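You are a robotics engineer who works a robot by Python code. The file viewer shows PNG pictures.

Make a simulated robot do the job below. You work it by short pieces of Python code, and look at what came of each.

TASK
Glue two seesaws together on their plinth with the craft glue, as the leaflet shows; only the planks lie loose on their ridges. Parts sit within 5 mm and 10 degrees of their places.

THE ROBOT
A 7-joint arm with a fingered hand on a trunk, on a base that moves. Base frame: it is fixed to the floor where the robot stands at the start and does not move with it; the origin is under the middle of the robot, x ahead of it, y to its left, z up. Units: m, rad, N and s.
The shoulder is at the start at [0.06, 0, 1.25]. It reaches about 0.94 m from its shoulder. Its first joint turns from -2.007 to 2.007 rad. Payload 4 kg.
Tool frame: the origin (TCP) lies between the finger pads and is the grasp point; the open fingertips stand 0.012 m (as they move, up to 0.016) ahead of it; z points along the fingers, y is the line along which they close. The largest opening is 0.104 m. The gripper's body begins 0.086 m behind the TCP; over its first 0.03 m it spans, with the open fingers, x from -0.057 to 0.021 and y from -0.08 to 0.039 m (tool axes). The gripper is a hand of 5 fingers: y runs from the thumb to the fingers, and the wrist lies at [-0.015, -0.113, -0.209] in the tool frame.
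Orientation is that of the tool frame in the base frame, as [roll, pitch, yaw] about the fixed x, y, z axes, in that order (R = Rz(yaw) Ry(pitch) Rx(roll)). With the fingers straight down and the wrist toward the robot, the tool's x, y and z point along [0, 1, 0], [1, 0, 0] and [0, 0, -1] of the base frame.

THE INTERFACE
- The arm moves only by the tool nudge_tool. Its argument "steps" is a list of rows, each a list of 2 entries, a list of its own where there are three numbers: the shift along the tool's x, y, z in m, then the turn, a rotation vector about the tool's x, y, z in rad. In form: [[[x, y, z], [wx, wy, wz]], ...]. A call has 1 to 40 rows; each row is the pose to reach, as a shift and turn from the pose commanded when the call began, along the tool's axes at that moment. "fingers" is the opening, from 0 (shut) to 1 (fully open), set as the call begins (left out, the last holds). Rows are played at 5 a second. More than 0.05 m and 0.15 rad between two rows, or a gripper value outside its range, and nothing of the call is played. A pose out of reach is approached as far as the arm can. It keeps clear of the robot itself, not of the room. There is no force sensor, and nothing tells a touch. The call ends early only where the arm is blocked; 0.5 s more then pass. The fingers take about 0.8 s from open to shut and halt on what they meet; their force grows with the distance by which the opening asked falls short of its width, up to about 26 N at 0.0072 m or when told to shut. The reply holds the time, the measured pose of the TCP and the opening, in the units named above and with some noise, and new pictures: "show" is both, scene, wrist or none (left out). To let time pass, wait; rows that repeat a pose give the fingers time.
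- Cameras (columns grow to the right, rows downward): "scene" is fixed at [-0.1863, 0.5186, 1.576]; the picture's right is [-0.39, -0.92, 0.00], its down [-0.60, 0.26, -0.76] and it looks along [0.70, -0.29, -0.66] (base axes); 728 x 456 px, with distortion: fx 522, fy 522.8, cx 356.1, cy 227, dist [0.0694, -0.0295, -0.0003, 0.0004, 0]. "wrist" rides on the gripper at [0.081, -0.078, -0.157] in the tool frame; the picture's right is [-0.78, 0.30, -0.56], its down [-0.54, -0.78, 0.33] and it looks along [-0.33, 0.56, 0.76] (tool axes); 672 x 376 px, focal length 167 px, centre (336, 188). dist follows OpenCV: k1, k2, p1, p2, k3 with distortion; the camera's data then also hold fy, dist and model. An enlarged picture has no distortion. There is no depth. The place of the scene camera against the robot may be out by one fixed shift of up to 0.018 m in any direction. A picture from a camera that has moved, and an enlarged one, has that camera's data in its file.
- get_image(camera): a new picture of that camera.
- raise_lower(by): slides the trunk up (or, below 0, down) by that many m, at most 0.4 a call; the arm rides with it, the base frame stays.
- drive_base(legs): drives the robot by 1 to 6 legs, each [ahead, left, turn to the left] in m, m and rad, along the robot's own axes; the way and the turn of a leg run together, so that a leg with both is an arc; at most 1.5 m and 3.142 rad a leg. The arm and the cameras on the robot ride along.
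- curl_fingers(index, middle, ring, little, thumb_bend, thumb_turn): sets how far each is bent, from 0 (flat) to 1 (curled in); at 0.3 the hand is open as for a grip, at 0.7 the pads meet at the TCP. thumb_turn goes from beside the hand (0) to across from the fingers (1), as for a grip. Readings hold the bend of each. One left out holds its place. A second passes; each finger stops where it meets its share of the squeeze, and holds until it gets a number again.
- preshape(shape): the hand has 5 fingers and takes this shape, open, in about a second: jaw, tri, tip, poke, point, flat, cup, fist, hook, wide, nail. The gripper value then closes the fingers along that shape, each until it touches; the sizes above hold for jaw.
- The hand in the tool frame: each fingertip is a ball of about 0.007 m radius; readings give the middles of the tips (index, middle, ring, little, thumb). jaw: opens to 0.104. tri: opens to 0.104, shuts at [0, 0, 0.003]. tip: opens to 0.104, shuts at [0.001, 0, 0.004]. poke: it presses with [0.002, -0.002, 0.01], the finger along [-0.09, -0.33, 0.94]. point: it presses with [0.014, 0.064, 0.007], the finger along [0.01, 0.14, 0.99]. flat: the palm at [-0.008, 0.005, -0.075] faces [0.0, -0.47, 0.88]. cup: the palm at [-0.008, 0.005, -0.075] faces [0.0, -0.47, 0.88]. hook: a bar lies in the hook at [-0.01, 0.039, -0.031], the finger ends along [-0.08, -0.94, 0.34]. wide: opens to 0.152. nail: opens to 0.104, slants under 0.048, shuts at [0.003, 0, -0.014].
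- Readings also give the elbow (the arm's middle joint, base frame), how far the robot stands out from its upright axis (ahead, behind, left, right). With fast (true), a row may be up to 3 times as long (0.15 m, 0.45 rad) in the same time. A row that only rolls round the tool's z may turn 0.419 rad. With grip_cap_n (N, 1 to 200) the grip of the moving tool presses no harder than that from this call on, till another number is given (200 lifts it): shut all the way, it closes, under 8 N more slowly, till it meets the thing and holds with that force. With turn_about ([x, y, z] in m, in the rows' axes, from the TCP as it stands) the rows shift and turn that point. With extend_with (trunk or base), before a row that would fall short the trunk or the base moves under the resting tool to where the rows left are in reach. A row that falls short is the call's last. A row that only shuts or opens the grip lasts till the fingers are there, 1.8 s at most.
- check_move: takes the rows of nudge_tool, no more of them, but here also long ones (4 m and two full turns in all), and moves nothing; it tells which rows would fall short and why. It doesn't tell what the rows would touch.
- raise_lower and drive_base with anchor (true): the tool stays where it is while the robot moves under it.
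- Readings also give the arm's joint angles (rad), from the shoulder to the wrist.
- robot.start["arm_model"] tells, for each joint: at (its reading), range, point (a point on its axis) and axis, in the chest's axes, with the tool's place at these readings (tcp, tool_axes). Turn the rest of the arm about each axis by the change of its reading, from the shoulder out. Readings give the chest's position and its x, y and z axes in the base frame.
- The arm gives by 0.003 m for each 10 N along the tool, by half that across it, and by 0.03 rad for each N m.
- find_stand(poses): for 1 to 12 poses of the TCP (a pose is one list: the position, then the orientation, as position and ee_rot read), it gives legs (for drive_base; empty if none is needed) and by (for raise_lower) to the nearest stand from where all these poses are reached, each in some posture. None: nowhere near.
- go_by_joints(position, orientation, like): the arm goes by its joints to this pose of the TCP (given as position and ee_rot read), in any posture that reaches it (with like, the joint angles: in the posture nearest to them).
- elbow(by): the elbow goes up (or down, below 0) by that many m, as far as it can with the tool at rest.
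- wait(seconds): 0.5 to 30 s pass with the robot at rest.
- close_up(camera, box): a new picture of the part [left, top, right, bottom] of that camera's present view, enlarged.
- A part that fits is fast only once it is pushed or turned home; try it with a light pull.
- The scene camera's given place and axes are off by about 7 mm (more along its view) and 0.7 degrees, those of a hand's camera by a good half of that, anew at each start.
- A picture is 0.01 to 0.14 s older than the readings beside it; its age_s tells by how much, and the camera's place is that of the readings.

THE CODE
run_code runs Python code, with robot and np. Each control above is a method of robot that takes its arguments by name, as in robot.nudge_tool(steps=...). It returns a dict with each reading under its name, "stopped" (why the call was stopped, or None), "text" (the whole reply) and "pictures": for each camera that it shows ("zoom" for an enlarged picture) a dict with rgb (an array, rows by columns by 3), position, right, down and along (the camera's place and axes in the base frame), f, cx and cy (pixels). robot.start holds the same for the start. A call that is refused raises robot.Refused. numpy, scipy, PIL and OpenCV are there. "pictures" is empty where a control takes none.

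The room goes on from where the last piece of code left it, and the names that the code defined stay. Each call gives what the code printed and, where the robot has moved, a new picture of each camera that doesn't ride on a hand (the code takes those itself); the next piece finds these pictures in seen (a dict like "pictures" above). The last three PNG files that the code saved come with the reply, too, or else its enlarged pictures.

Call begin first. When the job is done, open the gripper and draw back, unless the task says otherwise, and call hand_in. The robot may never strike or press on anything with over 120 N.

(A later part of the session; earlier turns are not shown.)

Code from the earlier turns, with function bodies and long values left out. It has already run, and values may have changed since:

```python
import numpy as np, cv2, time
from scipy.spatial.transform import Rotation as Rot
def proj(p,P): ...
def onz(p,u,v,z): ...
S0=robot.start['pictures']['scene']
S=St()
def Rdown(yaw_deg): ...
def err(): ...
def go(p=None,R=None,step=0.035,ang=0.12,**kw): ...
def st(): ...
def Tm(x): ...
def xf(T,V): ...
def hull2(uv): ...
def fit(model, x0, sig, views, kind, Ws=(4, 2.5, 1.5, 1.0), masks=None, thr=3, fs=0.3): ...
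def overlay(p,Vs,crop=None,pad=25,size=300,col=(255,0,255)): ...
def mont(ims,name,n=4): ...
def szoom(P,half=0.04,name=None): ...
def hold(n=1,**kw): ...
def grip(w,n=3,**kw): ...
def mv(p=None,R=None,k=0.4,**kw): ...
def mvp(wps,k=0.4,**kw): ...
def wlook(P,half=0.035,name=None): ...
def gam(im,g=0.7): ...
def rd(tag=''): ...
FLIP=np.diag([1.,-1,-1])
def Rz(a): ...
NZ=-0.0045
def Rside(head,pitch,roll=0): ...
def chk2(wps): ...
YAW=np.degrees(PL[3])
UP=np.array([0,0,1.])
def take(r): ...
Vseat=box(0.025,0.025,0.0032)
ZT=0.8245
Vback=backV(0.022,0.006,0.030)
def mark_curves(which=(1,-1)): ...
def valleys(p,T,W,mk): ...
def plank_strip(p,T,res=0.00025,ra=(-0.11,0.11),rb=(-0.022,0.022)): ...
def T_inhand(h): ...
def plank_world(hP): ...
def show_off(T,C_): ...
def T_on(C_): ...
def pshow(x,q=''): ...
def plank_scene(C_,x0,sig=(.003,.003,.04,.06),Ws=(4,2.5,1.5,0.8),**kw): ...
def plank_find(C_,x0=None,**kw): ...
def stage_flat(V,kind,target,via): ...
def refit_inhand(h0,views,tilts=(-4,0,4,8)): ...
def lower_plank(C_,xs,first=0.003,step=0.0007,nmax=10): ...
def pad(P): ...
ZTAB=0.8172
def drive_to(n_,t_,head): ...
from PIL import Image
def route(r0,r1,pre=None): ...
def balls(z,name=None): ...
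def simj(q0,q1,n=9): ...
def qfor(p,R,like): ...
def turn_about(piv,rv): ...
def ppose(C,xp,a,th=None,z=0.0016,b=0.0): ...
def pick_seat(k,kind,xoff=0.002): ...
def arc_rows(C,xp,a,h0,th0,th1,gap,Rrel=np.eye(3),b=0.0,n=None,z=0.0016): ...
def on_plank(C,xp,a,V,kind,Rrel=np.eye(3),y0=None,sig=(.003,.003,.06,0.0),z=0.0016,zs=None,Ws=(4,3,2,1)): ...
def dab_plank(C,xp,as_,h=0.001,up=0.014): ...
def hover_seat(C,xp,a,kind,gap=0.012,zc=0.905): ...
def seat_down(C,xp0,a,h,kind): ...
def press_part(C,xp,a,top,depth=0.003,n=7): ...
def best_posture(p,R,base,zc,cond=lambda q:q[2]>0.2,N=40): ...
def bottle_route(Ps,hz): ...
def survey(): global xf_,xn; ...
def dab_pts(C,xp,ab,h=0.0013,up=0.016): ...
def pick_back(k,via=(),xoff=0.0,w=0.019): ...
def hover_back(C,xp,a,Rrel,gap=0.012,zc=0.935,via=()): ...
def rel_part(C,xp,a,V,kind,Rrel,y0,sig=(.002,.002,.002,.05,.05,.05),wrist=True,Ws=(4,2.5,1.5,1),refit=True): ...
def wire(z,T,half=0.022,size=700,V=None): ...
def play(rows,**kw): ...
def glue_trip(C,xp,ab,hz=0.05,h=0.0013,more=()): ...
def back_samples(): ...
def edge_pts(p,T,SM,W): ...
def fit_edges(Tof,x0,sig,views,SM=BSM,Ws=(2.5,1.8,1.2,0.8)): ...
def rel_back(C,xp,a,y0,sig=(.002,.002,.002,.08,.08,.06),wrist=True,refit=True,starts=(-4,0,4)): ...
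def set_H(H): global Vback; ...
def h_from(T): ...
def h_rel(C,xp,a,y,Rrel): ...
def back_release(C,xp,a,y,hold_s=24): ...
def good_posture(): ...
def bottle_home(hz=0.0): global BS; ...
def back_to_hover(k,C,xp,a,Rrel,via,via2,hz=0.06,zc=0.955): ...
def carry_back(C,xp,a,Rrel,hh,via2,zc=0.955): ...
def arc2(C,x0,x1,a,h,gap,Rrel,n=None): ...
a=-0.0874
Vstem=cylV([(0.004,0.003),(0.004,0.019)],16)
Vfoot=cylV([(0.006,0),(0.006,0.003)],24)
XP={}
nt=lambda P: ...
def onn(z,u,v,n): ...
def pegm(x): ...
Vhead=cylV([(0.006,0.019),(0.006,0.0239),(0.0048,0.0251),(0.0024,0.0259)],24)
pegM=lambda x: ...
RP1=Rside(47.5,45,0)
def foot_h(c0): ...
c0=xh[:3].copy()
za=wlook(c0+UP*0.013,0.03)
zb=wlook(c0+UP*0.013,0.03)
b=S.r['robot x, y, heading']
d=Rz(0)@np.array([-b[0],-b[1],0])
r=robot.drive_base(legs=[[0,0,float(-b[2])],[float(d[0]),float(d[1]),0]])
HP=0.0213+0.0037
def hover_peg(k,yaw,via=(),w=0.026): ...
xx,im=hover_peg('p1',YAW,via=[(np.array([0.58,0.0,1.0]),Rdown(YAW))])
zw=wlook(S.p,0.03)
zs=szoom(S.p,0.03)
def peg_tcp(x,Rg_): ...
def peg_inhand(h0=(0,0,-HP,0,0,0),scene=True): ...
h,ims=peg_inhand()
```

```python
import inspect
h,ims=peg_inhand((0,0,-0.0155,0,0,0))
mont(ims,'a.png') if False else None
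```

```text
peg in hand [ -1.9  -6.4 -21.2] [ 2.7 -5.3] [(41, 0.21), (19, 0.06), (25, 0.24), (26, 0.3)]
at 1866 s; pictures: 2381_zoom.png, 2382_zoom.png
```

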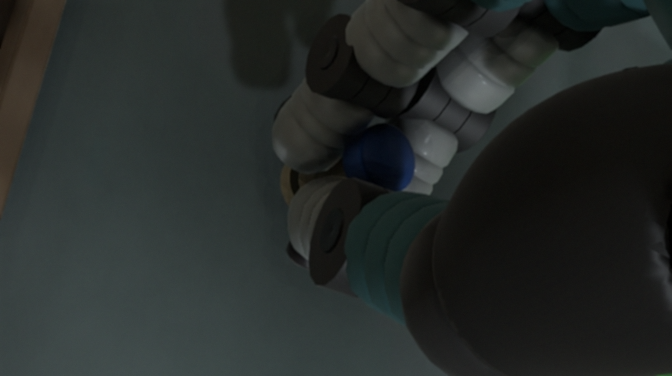

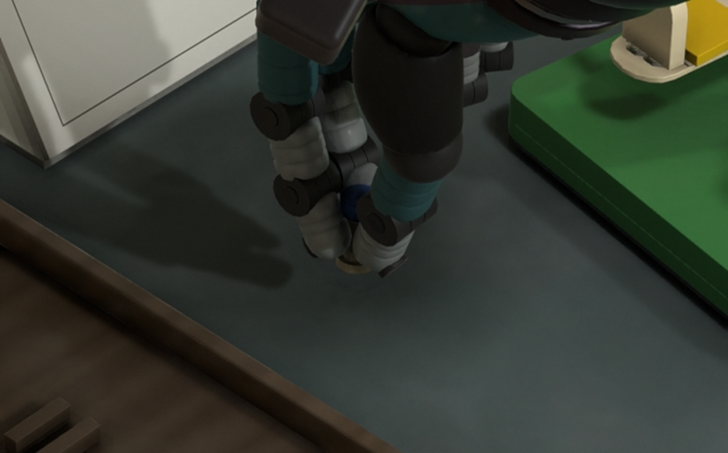

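```python
rd(); print(np.array(S.r['fingertips'])*1000); print(FLIP)
zw=wlook(S.p-UP*0.005,0.025); zs=szoom(S.p-UP*0.005,0.02)
mont(ims+[cv2.resize(balls(zw),(715,400)),cv2.resize(balls(zs),(638,400))],'a.png',2)
```

```text
t 1866.4 cmdz 0.8542 err [-1.3 -0.3 -0.3] [ 0.  -0.  -0.1] w 0.0002 idx [9.8 6.3 4.1] th [-0.1 -6.3  2.9]
[[  9.8   6.3   4.1]
 [ -8.5   6.6   3.6]
 [-24.3  -7.  -62.2]
 [-36.3  -5.9 -68.5]
 [ -0.1  -6.3   2.9]]
[[ 1.  0.  0.]
 [ 0. -1.  0.]
 [ 0.  0. -1.]]
at 1866 s; pictures: a.png
```

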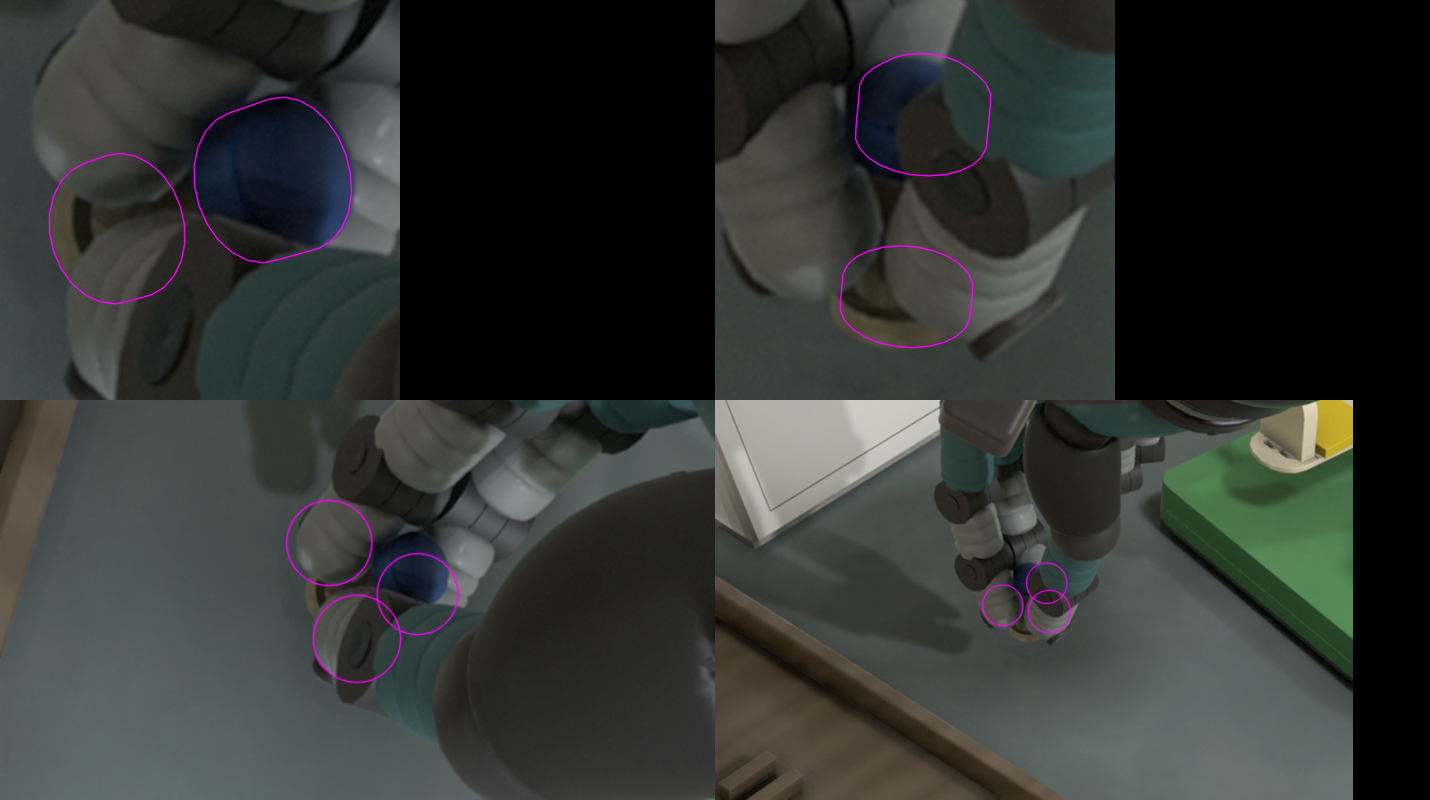

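```python
z0=S.p[2]; ims=[]
for dz in (0.014,0.017,0.019,0.021):
    go([S.p[0],S.p[1],z0-dz],step=0.006); hold(1); rd(dz)
    zs=szoom(XP['p1'][:3]+UP*0.008,0.018); ims.append(gam(zs['rgb']))
    if err()[0][2]>0.8: break
mont(ims,'a.png',2)
```

```text
0.014 t 1867.9 cmdz 0.8402 err [ 0.1 -0.1 -1. ] [ 0.  -0.  -0.1] w 0.0002 idx [9.8 6.3 4.1] th [-0.1 -6.3  2.9]
0.017 t 1868.8 cmdz 0.8372 err [-0.7  0.5 -0.7] [ 0.  -0.1 -0.1] w 0.0002 idx [9.8 6.3 4.1] th [-0.1 -6.3  2.9]
0.019 t 1869.6 cmdz 0.8352 err [-0.9 -0.4 -0.4] [ 0.  -0.1 -0.1] w 0.0002 idx [9.8 6.3 4.1] th [ 0.1 -5.4  3.1]
0.021 t 1870.5 cmdz 0.8332 err [ 0.4 -1.   0.6] [ 0.  -0.1 -0.1] w 0.0002 idx [9.8 6.3 4.1] th [ 0.1 -5.4  3.1]
at 1871 s; pictures: scene, a.png
```

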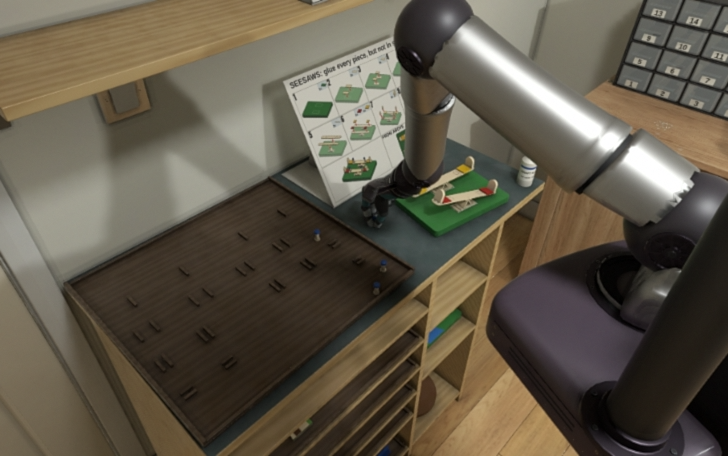

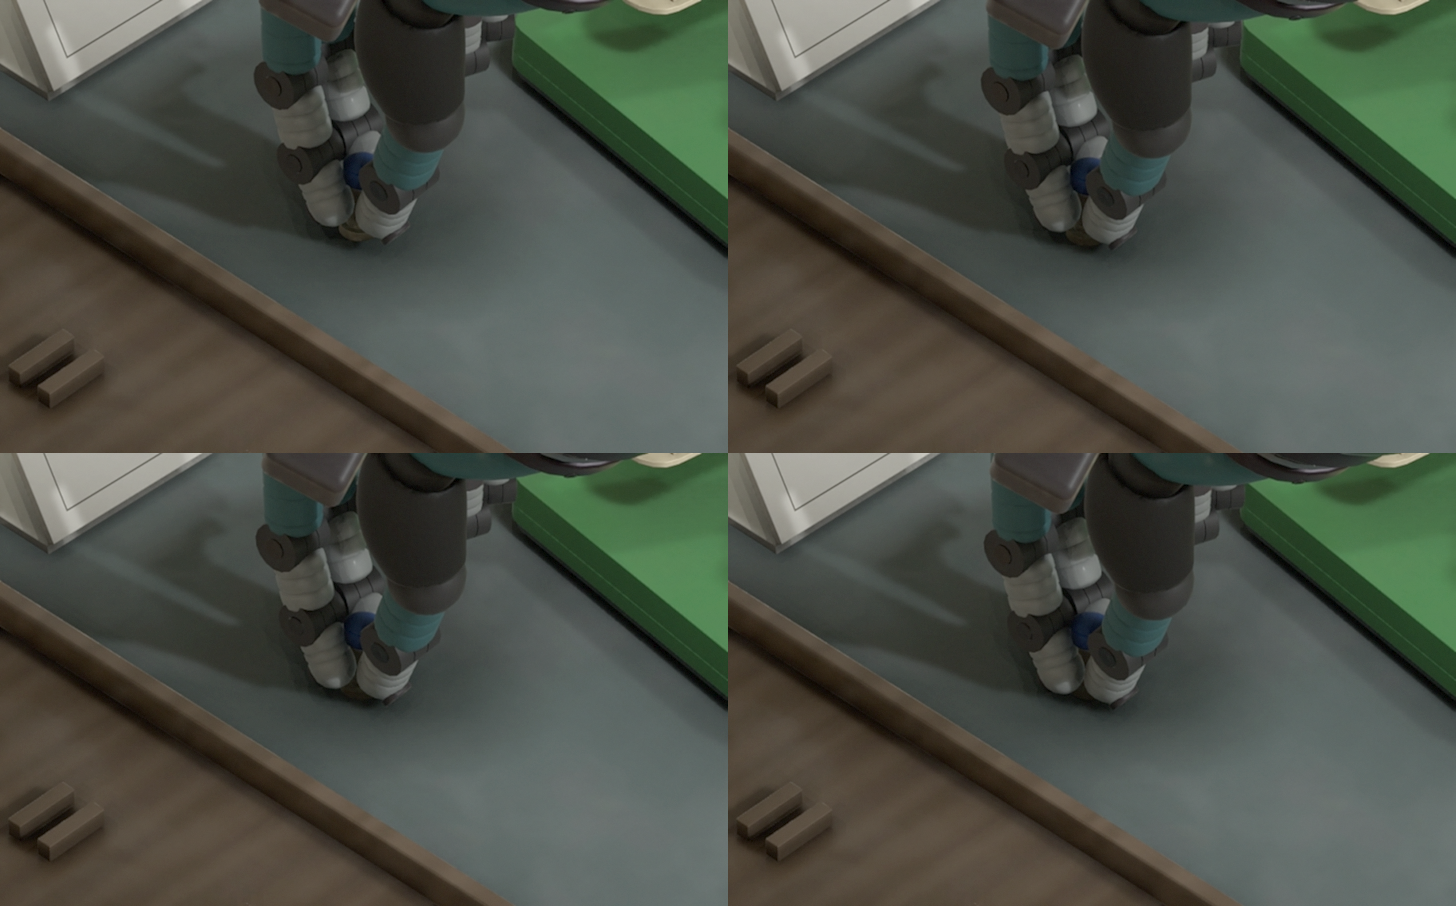

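```python
go(S.p+UP*0.001); grip(0.012,3); grip(0.028,3); rd('open')
zs=szoom(XP['p1'][:3]+UP*0.008,0.018); im1=gam(zs['rgb'])
mv(S.p+UP*0.03,step=0.01)
zw=wlook(XP['p1'][:3]+UP*0.013,0.03); zs=szoom(XP['p1'][:3]+UP*0.008,0.018)
xx,q=fit(pegM,XP['p1'],[.004,.004,0,0,0,0],[zw],['blue','orange'],Ws=(5,3,2,1),thr=2); print(xx[:3],q,XP['p1'])
xs,q=fit(pegM,XP['p1'],[.004,.004,0,0,0,0],[zs],['blue','orange'],Ws=(5,3,2,1),thr=2); print(xs[:3],q)
mont([im1,gam(zs['rgb']),overlay(zw,pegM(xx),size=400),overlay(zs,pegM(xs),size=400)],'a.png',2)
```

```text
open t 1874.0 cmdz 0.8342 err [ 0.8  0.8 -2.4] [ 0.  -0.  -0.1] w 0.0309 idx [ 8.8 21.4  4. ] th [  1.1 -22.    2.7]
[0.6043 0.0925 0.8172] [(16, 0.21)] [0.6019 0.0984 0.8172 0.     0.     0.    ]
[0.5985 0.0958 0.8172] [(19, 0.08)]
at 1875 s; pictures: scene, a.png
```

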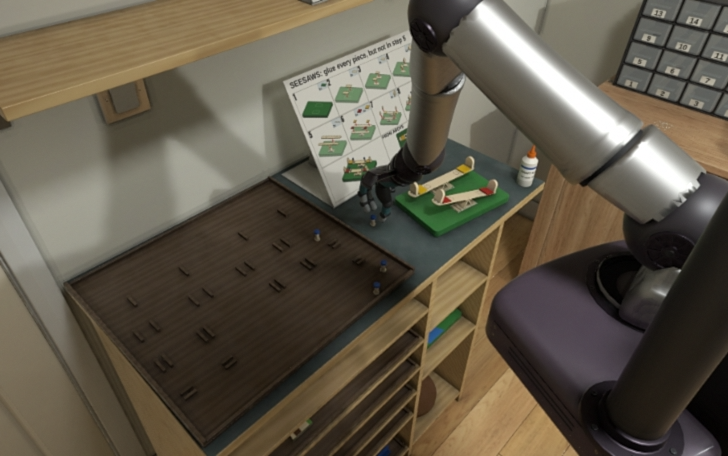

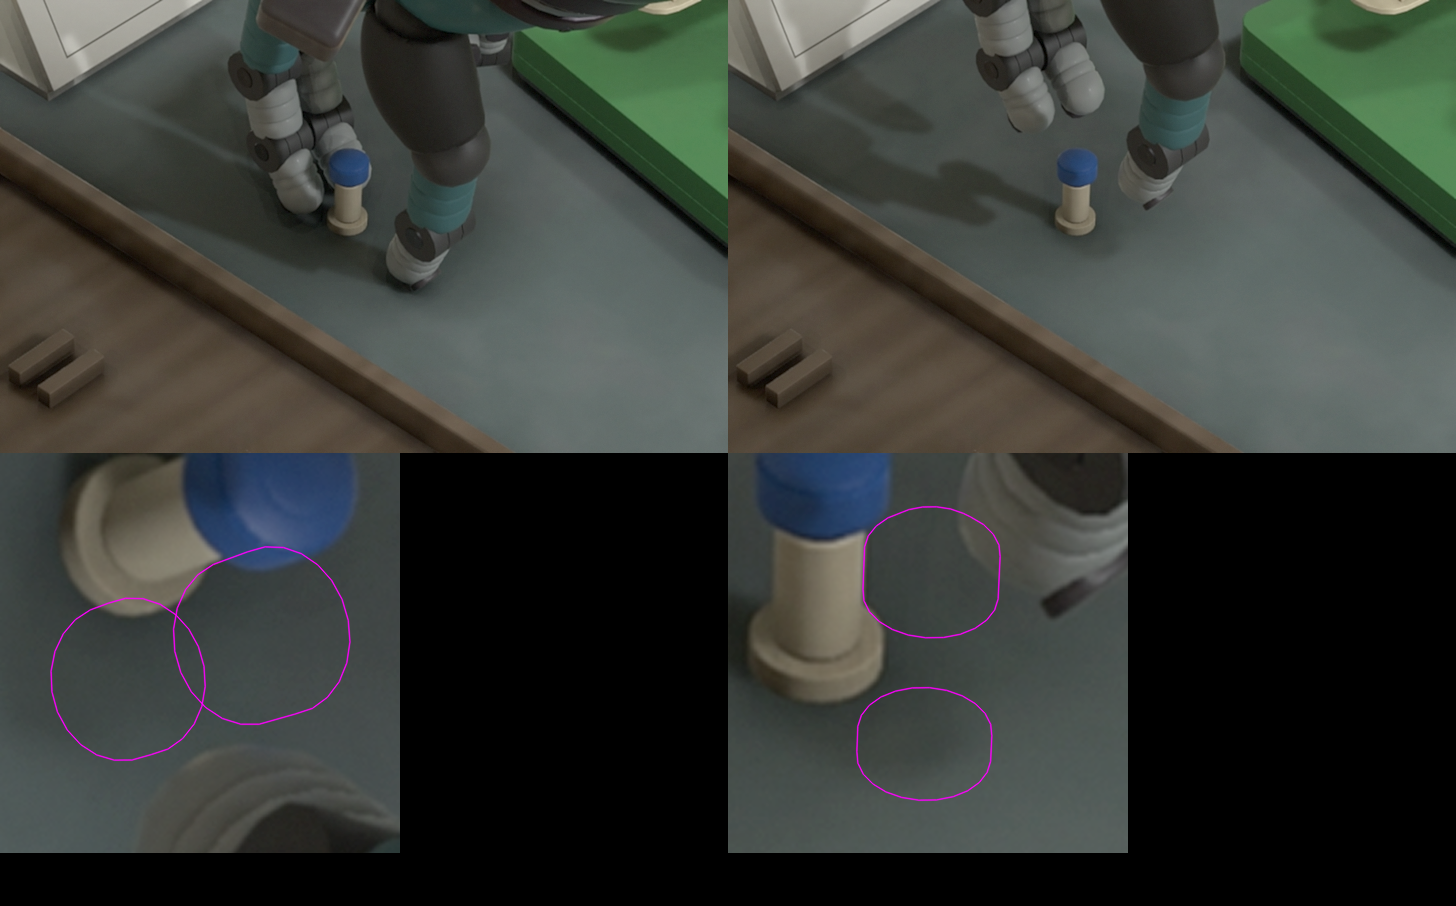

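```python
x0=XP['p1'].copy(); x0[0]+=0.011; x0[1]+=0.003
xx,q=fit(pegM,x0,[.004,.004,0,0,0,0],[zw],['blue','orange'],Ws=(6,5,3,2,1),thr=2); print(xx[:3],q)
xs,q=fit(pegM,xx,[.004,.004,0,0,0,0],[zs],['blue','orange'],Ws=(5,3,2,1),thr=2); print(xs[:3],q)
XP['p1']=xx
mv(S.p+UP*0.02,step=0.02)
S.r=robot.preshape(shape='tip'); grip(0.026,3); rd(); print(np.array(S.r['fingertips'])*1000)
mont([overlay(zw,pegM(xx),size=400),overlay(zs,pegM(xs),size=400)],'a.png',2)
```

```text
[0.6141 0.0982 0.8172] [(80, 0.09), (70, 0.19)]
[0.6145 0.0989 0.8172] [(80, 0.04), (64, 0.05)]
 t 1879.3 cmdz 0.8835 err [-0.   0.7 -1.3] [ 0. -0. -0.] w 0.0281 idx [-0.1 19.9  4.1] th [  0.3 -20.7   2.8]
[[ -0.1  19.9   4.1]
 [ -9.   -3.6 -48.4]
 [-25.   -6.7 -54.5]
 [-35.7  -7.7 -62.3]
 [  0.3 -20.7   2.8]]
at 1879 s; pictures: scene, a.png
```

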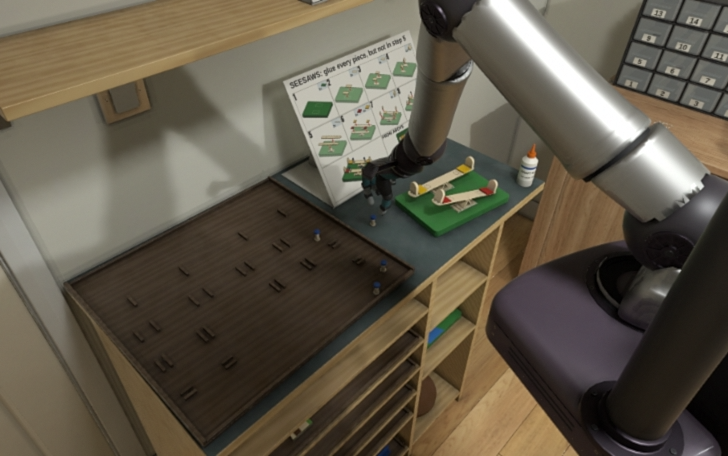

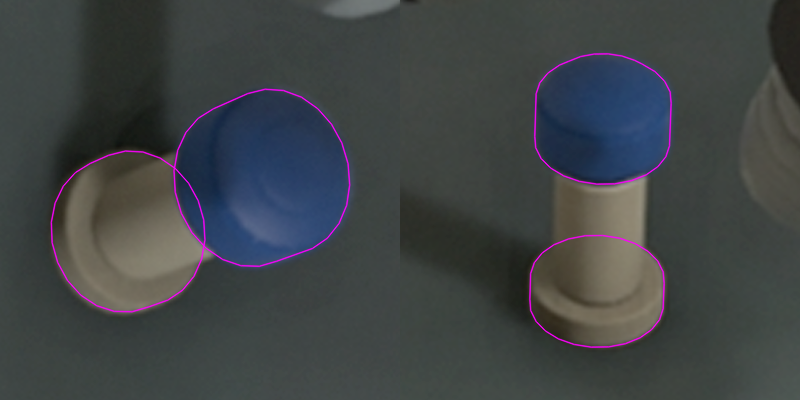

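```python
def pick_peg(k,yaw,via=(),cap=3,lift=0.012):
    xx,im=hover_peg(k,yaw,via); XP[k]=xx
    Rg_=Rdown(yaw); tgt=peg_tcp(xx,Rg_)
    mv(tgt,Rg_,step=0.008); 
    e=err()[0]; 
    hold(4,fingers=0.0,grip_cap_n=cap); hold(2); rd('shut')
    go(S.p+UP*lift,step=0.006); hold(1); rd('up')
    h,ims=peg_inhand()
    return h,[im]+ims
hP,ims=pick_peg('p1',YAW)
zs=szoom(S.p-UP*0.01,0.02)
mont(ims+[cv2.resize(gam(zs['rgb']),(638,400))],'a.png',2)
```

```text
p1 [0.614  0.099  0.8172] [-0.1  0.7] [(80, 0.08), (69, 0.13)]
shut t 1885.3 cmdz 0.8418 err [-0.  -0.4 -0.5] [-0.1 -0.   0.2] w 0.0 idx [1.6 4.8 4.4] th [ 0.3 -5.4  3.3]
up t 1886.4 cmdz 0.8538 err [-0.2 -0.8 -0.5] [-0.1 -0.   0.2] w 0.0 idx [1.6 4.8 4.4] th [ 0.3 -5.4  3.3]
peg in hand [  2.2   2.1 -24.9] [-0.3 -0.5] [(9, 0.4), (10, 0.15)]
at 1886 s; pictures: scene, a.png
```

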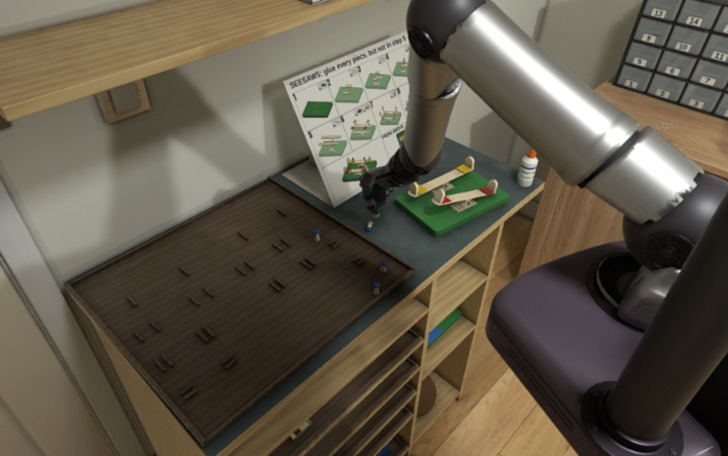

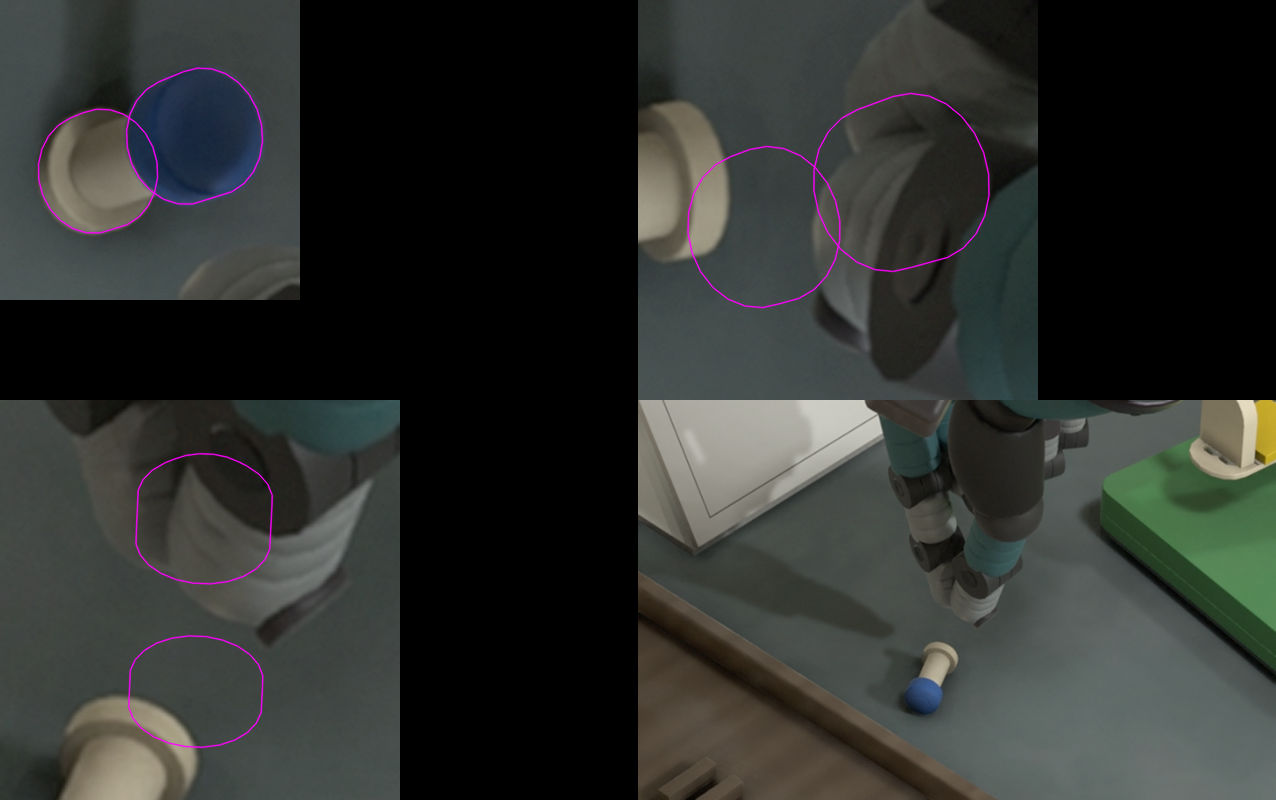

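```python
mv(S.p+UP*0.035,step=0.02); grip(0.03,3)
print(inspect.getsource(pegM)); print(NZ); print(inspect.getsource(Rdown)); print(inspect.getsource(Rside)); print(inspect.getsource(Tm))
def lyT(x,z0=None):
    d=np.array([np.cos(x[2]),np.sin(x[2]),0]); Rm=np.column_stack([np.cross(UP,d),UP,d]); 
    c=np.array([x[0],x[1],(ZTAB if z0 is None else z0)+0.006]); return c-0.013*d,Rm
lyM=lambda x:[xf(lyT(x),Vhead),xf(lyT(x),Vfoot)]
c=np.array([0.605,0.115,ZTAB+0.006]); zs=szoom(c,0.02); zw=wlook(c,0.03)
mont([gam(zs['rgb']),gam(zw['rgb'])],'a.png',2)
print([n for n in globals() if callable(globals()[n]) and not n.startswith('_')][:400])
```

```text
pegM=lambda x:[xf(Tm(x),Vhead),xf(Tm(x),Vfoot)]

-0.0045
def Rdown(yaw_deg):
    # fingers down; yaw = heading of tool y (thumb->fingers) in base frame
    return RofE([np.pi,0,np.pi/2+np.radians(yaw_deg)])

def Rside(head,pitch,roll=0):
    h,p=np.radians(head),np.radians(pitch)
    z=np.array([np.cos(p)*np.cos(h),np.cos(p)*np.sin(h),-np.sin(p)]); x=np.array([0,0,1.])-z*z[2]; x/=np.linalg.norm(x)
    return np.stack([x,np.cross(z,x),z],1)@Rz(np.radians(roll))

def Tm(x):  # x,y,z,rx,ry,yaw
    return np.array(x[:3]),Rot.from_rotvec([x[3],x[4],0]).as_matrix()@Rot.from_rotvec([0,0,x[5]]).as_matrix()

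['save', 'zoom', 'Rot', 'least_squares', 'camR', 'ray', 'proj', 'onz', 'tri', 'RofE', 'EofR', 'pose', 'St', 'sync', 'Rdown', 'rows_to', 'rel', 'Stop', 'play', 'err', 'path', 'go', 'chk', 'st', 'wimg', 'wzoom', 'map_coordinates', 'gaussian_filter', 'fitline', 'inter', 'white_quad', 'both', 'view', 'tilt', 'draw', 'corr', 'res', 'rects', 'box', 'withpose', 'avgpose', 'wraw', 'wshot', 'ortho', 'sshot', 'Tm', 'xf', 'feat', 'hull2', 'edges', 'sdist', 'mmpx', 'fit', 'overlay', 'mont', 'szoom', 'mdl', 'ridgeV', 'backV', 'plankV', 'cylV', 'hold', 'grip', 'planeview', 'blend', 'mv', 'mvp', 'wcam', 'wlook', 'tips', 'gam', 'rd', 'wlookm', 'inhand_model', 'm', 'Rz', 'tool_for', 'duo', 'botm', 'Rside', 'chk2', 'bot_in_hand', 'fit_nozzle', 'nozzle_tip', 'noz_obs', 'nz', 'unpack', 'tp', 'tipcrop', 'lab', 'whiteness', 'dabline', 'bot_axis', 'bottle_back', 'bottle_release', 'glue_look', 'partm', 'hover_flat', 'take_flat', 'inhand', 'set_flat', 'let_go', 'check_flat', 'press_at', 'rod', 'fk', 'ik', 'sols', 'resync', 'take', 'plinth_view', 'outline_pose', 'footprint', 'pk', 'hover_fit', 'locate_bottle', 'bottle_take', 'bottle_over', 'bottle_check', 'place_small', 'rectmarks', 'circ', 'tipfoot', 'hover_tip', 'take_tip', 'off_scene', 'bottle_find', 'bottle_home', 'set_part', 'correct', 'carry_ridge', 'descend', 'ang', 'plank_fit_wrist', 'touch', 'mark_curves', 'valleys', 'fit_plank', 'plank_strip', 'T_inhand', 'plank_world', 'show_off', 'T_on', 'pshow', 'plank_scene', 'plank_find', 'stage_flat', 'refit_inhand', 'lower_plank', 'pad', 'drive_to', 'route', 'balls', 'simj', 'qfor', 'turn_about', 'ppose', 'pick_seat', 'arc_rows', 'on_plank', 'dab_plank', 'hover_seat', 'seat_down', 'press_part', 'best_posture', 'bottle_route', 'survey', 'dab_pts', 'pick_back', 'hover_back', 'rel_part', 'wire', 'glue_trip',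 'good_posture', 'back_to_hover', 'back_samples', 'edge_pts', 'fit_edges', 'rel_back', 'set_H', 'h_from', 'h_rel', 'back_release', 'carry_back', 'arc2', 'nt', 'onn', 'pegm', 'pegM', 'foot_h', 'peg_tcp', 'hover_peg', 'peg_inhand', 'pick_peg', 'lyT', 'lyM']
at 1889 s; pictures: scene, a.png
```

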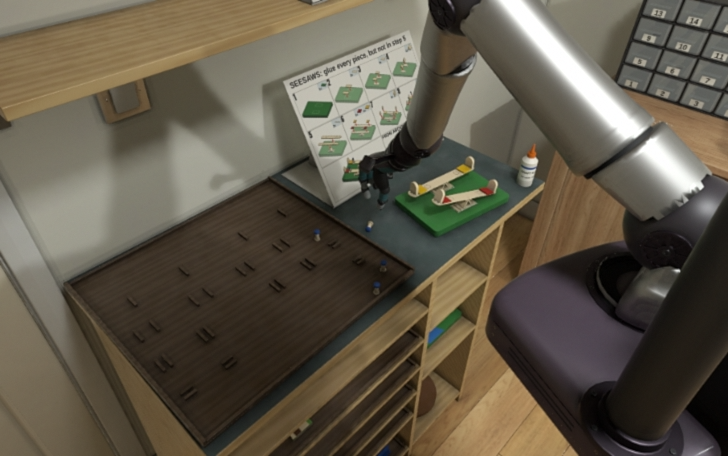

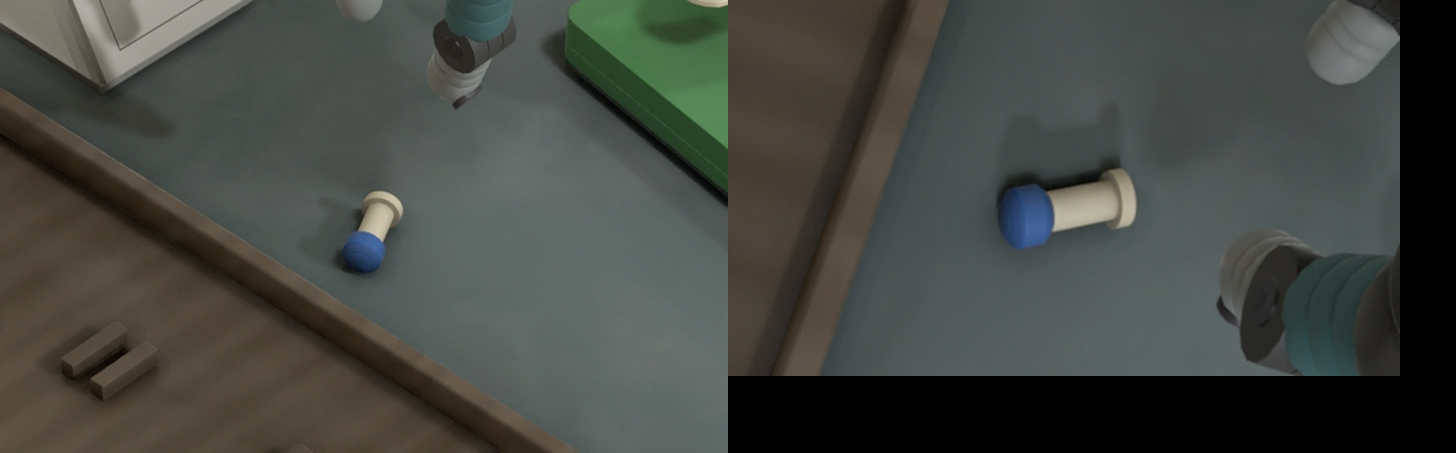

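```python
a=onz(zs,[363,253],ZTAB+0.006); b=onz(zs,[383,208],ZTAB+0.006); print(a,b)
d=a-b; x0=[*((a+b)/2)[:2],np.arctan2(d[1],d[0])]
xl,q=fit(lyM,x0,[.003,.003,.2],[zw,zs],['blue','orange'],Ws=(5,3,2,1),thr=2); print(xl,np.degrees(xl[2]),q)
ims=[overlay(zw,lyM(xl)),overlay(zs,lyM(xl))]
mont(ims,'b.png',2)
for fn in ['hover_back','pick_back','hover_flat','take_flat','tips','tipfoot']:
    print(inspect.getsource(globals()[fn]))
mv(S.p+UP*0.03,step=0.03)
S.r=robot.preshape(shape='nail'); grip(0.012,4); rd(); print(np.array(S.r['fingertips'])*1000)
```

```text
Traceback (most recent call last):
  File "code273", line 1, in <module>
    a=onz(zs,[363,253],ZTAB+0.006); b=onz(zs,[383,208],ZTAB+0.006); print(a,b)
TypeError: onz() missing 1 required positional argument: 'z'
at 1889 s; pictures: none, as the robot has not moved
```

```python
a=onz(zs,363,253,ZTAB+0.006); b=onz(zs,383,208,ZTAB+0.006); print(a,b)
d=a-b; x0=[*((a+b)/2)[:2],np.arctan2(d[1],d[0])]
xl,q=fit(lyM,x0,[.003,.003,.2],[zw,zs],['blue','orange'],Ws=(5,3,2,1),thr=2); print(xl,np.degrees(xl[2]),q)
ims=[overlay(zw,lyM(xl)),overlay(zs,lyM(xl))]
mont(ims,'b.png',2)
mv(S.p+UP*0.03,step=0.03)
S.r=robot.preshape(shape='nail'); grip(0.012,4); rd(); print(np.array(S.r['fingertips'])*1000)
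```

```text
[0.597  0.1194 0.8232] [0.6132 0.1053 0.8232]
[0.6015 0.1135 2.4158] 138.41389596847674 [(80, 0.15), (61, 0.07), (28, 0.28), (24, 0.37)]
 t 1893.8 cmdz 0.9194 err [-0.1  0.1  0.5] [-0.  -0.   0.1] w 0.0123 idx [  2.5  13.1 -13.5] th [  1.9 -14.5 -14.8]
[[  2.5  13.1 -13.5]
 [ -9.3  -4.4 -48.3]
 [-25.   -6.9 -56.1]
 [-37.   -8.4 -62.5]
 [  1.9 -14.5 -14.8]]
at 1894 s; pictures: scene, b.png
```

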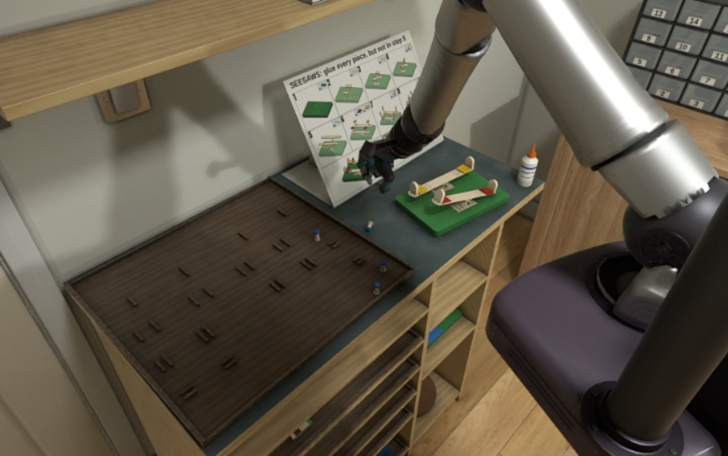

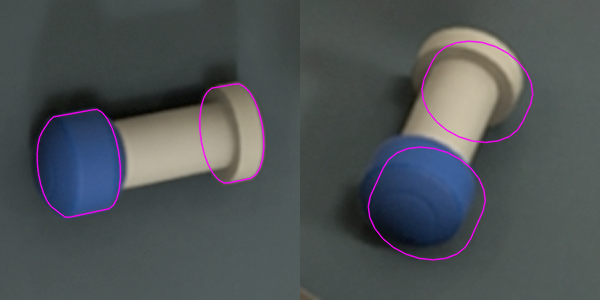

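```python
def Rl(yaw,b): return Rdown(yaw)@Rot.from_rotvec([0,np.radians(b),0]).as_matrix()
Pv=np.array([0.5,0.27,0.97]); v=Pv-S0['position']; print(np.degrees(np.arctan2(v[1],v[0])),np.degrees(np.arcsin(-v[2]/np.linalg.norm(v))))
st()
for yw,b in ((70,40),(55,40),(40,40),(23,50),(10,50)):
    print(yw,b,chk2([([0.56,0.15,0.97],Rdown(20)),(Pv,Rl(yw,b))])[:300])
```

```text
-19.912020815330482 39.69970736169135
t 1893.8 p [0.6137, 0.0991, 0.9199] w 0.0123 err mm [-0.1  0.1  0.5] deg [-0.04 -0.01  0.06] 
  q [-0.379, 0.925, -0.316, 1.728, -0.948, -0.253, 1.072] elbow [0.319, 0.1036, 1.4284] trunk [-0.795, 0.195] base [-0.0009, 0.0044, -0.003]
70 40 every row is in reach
55 40 every row is in reach
40 40 every row is in reach
23 50 every row is in reach
10 50 every row is in reach
at 1894 s; pictures: scene
```

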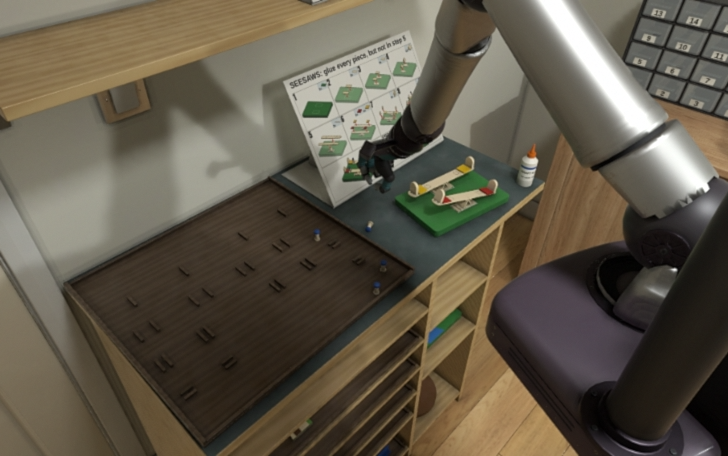

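```python
Pv=np.array([0.42,0.27,0.98])
w=[([0.52,0.17,0.98],Rdown(20)),(Pv,Rl(66,40))]
print(chk2(w)[:200])
mvp(w,step=0.04,ang=0.14); st()
z1=szoom(S.p-S.R[:,2]*0.015,0.02); z2=szoom(S.p-S.R[:,2]*0.07,0.09)
def drawpeg(z,T,im=None):
    im=gam(z['rgb']).copy() if im is None else im
    for V in (Vhead,Vfoot,Vstem):
        h=hull2(proj(z,xf(T,V)))[0]; cv2.polylines(im,[(h*16).round().astype(np.int32)],True,(0,255,255),1,cv2.LINE_AA,4)
    return im
i1=drawpeg(z1,T_inhand([0.002,0,-0.0215-NZ,0,0,0]),balls(z1))
mont([i1,gam(z2['rgb'])],'a.png',2)
Image.fromarray(cv2.resize(gam(z1['rgb'],0.6)[100:360,200:530],None,fx=4,fy=4,interpolation=cv2.INTER_CUBIC)).save('b.png')
```

```text
every row is in reach
t 1896.8 p [0.4199, 0.2685, 0.9807] w 0.0123 err mm [-0.1 -0.9  0.4] deg [-0.02 -0.07 -0.14] 
  q [-0.229, 0.902, 0.0, 1.695, -1.993, -1.045, 1.585] elbow [0.3292, 0.0627, 1.4315] trunk [-0.795, 0.195] base [-0.0009, 0.0044, -0.003]
at 1897 s; pictures: scene, a.png, b.png
```

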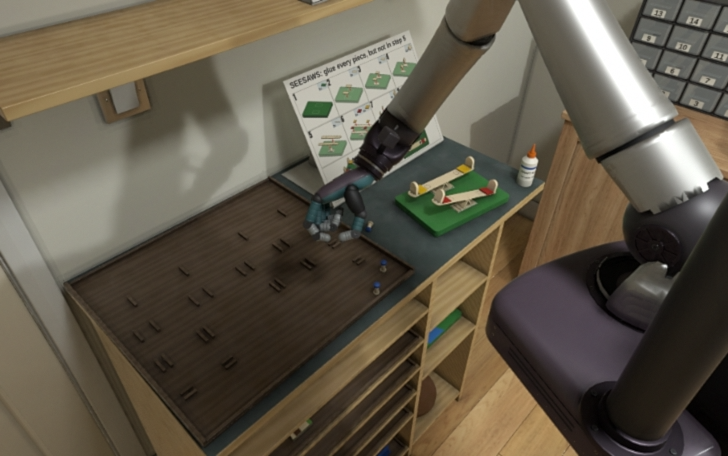

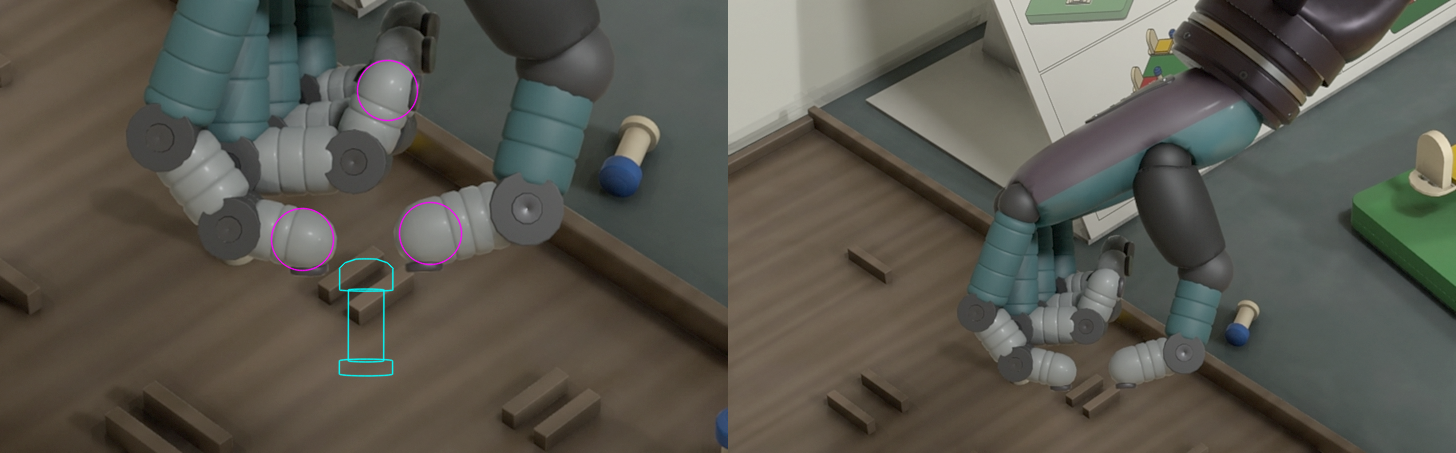

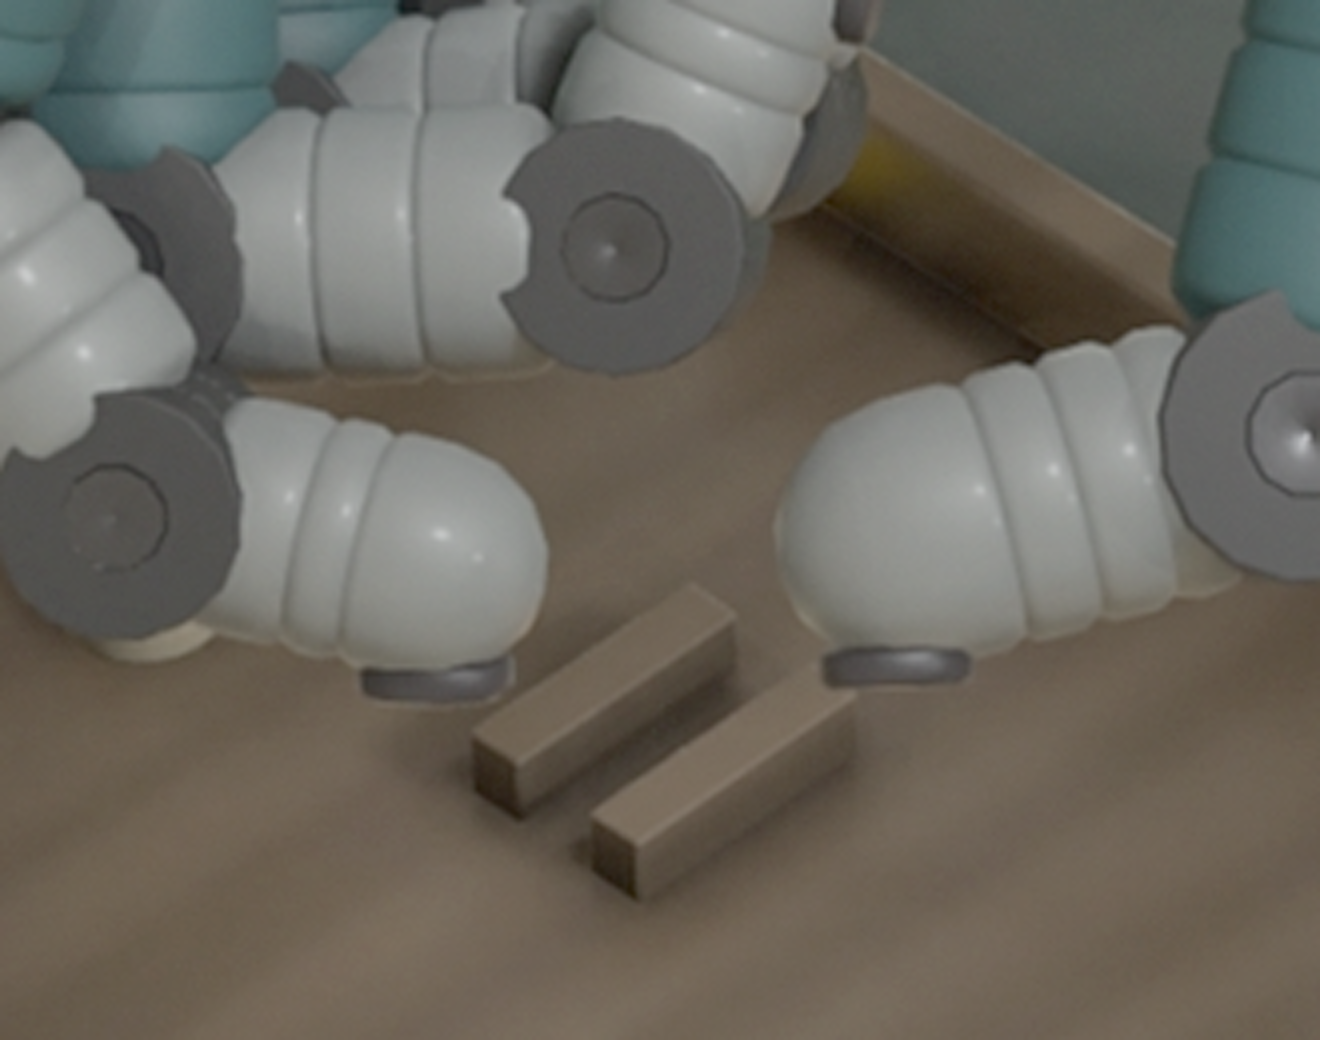

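```python
print(Vseat.min(0),Vseat.max(0),Vback.min(0),Vback.max(0)); print(Vhead.min(0),Vhead.max(0))
mvp([([0.5,0.17,0.98],Rdown(40)),([0.58,0.09,0.93],Rdown(48))],step=0.04,ang=0.14,fingers=0.022/0.104); st()
z=szoom(np.array([0.47,0.33,ZT]),0.17)
im=gam(z['rgb'],0.6).copy()
for x in np.arange(0.35,0.66,0.05):
    for y in np.arange(0.2,0.56,0.05):
        u,v=proj(z,np.array([x,y,ZT]))[0]; cv2.circle(im,(int(u),int(v)),2,(0,255,0),-1); cv2.putText(im,'%d,%d'%(round(x*100),round(y*100)),(int(u)+2,int(v)-2),cv2.FONT_HERSHEY_SIMPLEX,0.3,(255,255,0),1)
Image.fromarray(cv2.resize(im,None,fx=2,fy=2,interpolation=cv2.INTER_CUBIC)).save('a.png')
```

```text
[-0.0125 -0.0125  0.    ] [0.0125 0.0125 0.0032] [-0.003 -0.011  0.   ] [0.003 0.011 0.028]
[-0.006 -0.006  0.019] [0.006  0.006  0.0259]
t 1900.1 p [0.5806, 0.0918, 0.9285] w 0.0217 err mm [ 0.4  1.1 -0.9] deg [ 0.05  0.14 -0.09] 
  q [-0.087, 0.888, -0.122, 1.707, -1.667, -0.548, 1.016] elbow [0.3287, 0.0232, 1.4391] trunk [-0.795, 0.195] base [-0.001, 0.0044, -0.003]
at 1900 s; pictures: scene, a.png
```

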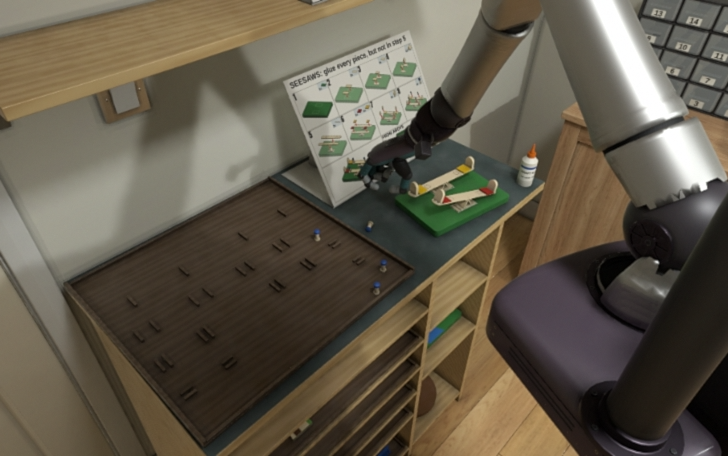

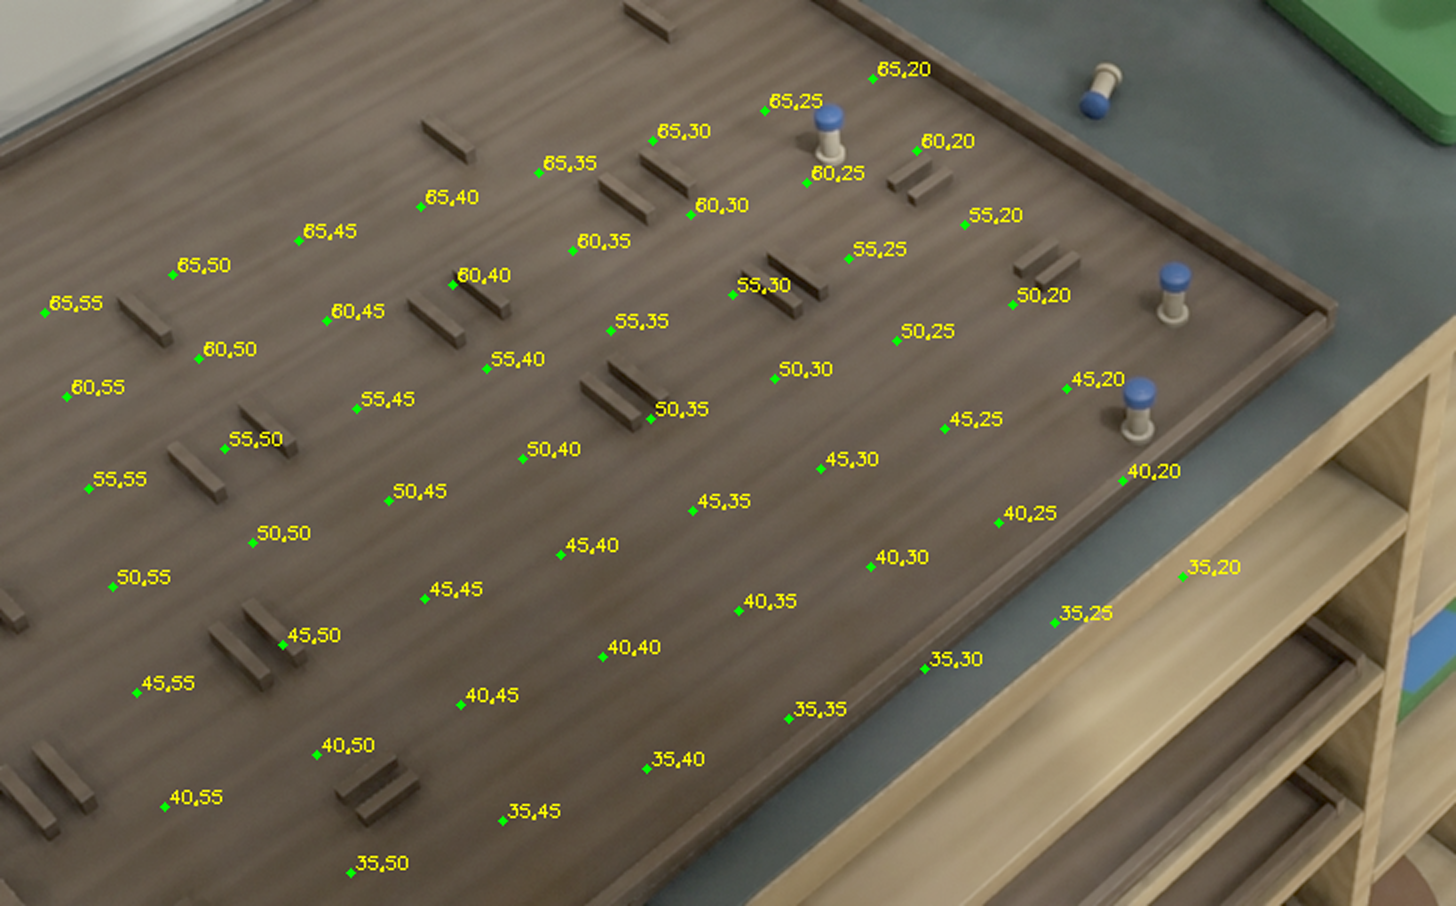

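```python
def hover_ly(x,z0,w=0.022,h=0.022,off=0.011):
    yaw=np.degrees(x[2])-90; Rg=Rdown(yaw); T=lyT(x,z0); c=T[0]+T[1][:,2]*off; c[2]=z0
    tgt=c-Rg@np.array([0.002,-0.0005,NZ])
    mvp([(tgt+UP*0.06,Rg),(tgt+UP*h,Rg,0.02)],step=0.04,ang=0.14,fingers=w/0.104); mv()
    M=lambda x:[xf(lyT(x,z0),Vhead),xf(lyT(x,z0),Vfoot)]
    zw=wlook(c+UP*0.006,0.03); zs=szoom(c+UP*0.006,0.02)
    xw,q=fit(M,x,[.003,.003,.2],[zw],['blue','orange'],Ws=(5,3,2,1),thr=2); print('wrist',xw[:2],np.degrees(xw[2]),q)
    xs,q=fit(M,x,[.003,.003,.2],[zs],['blue','orange'],Ws=(5,3,2,1),thr=2); print('scene',xs[:2],np.degrees(xs[2]),q)
    return xw,xs,[overlay(zw,M(xw)),overlay(zs,M(xs)),gam(zs['rgb'])]
xw,xs,ims=hover_ly(xl,ZTAB); mont(ims,'a.png',3)
```

```text
wrist [0.604  0.1146] 139.15680932538825 [(80, 0.14), (31, 0.06)]
scene [0.604  0.1136] 138.6254530399549 [(75, 0.12), (64, 0.06)]
at 1902 s; pictures: scene
```

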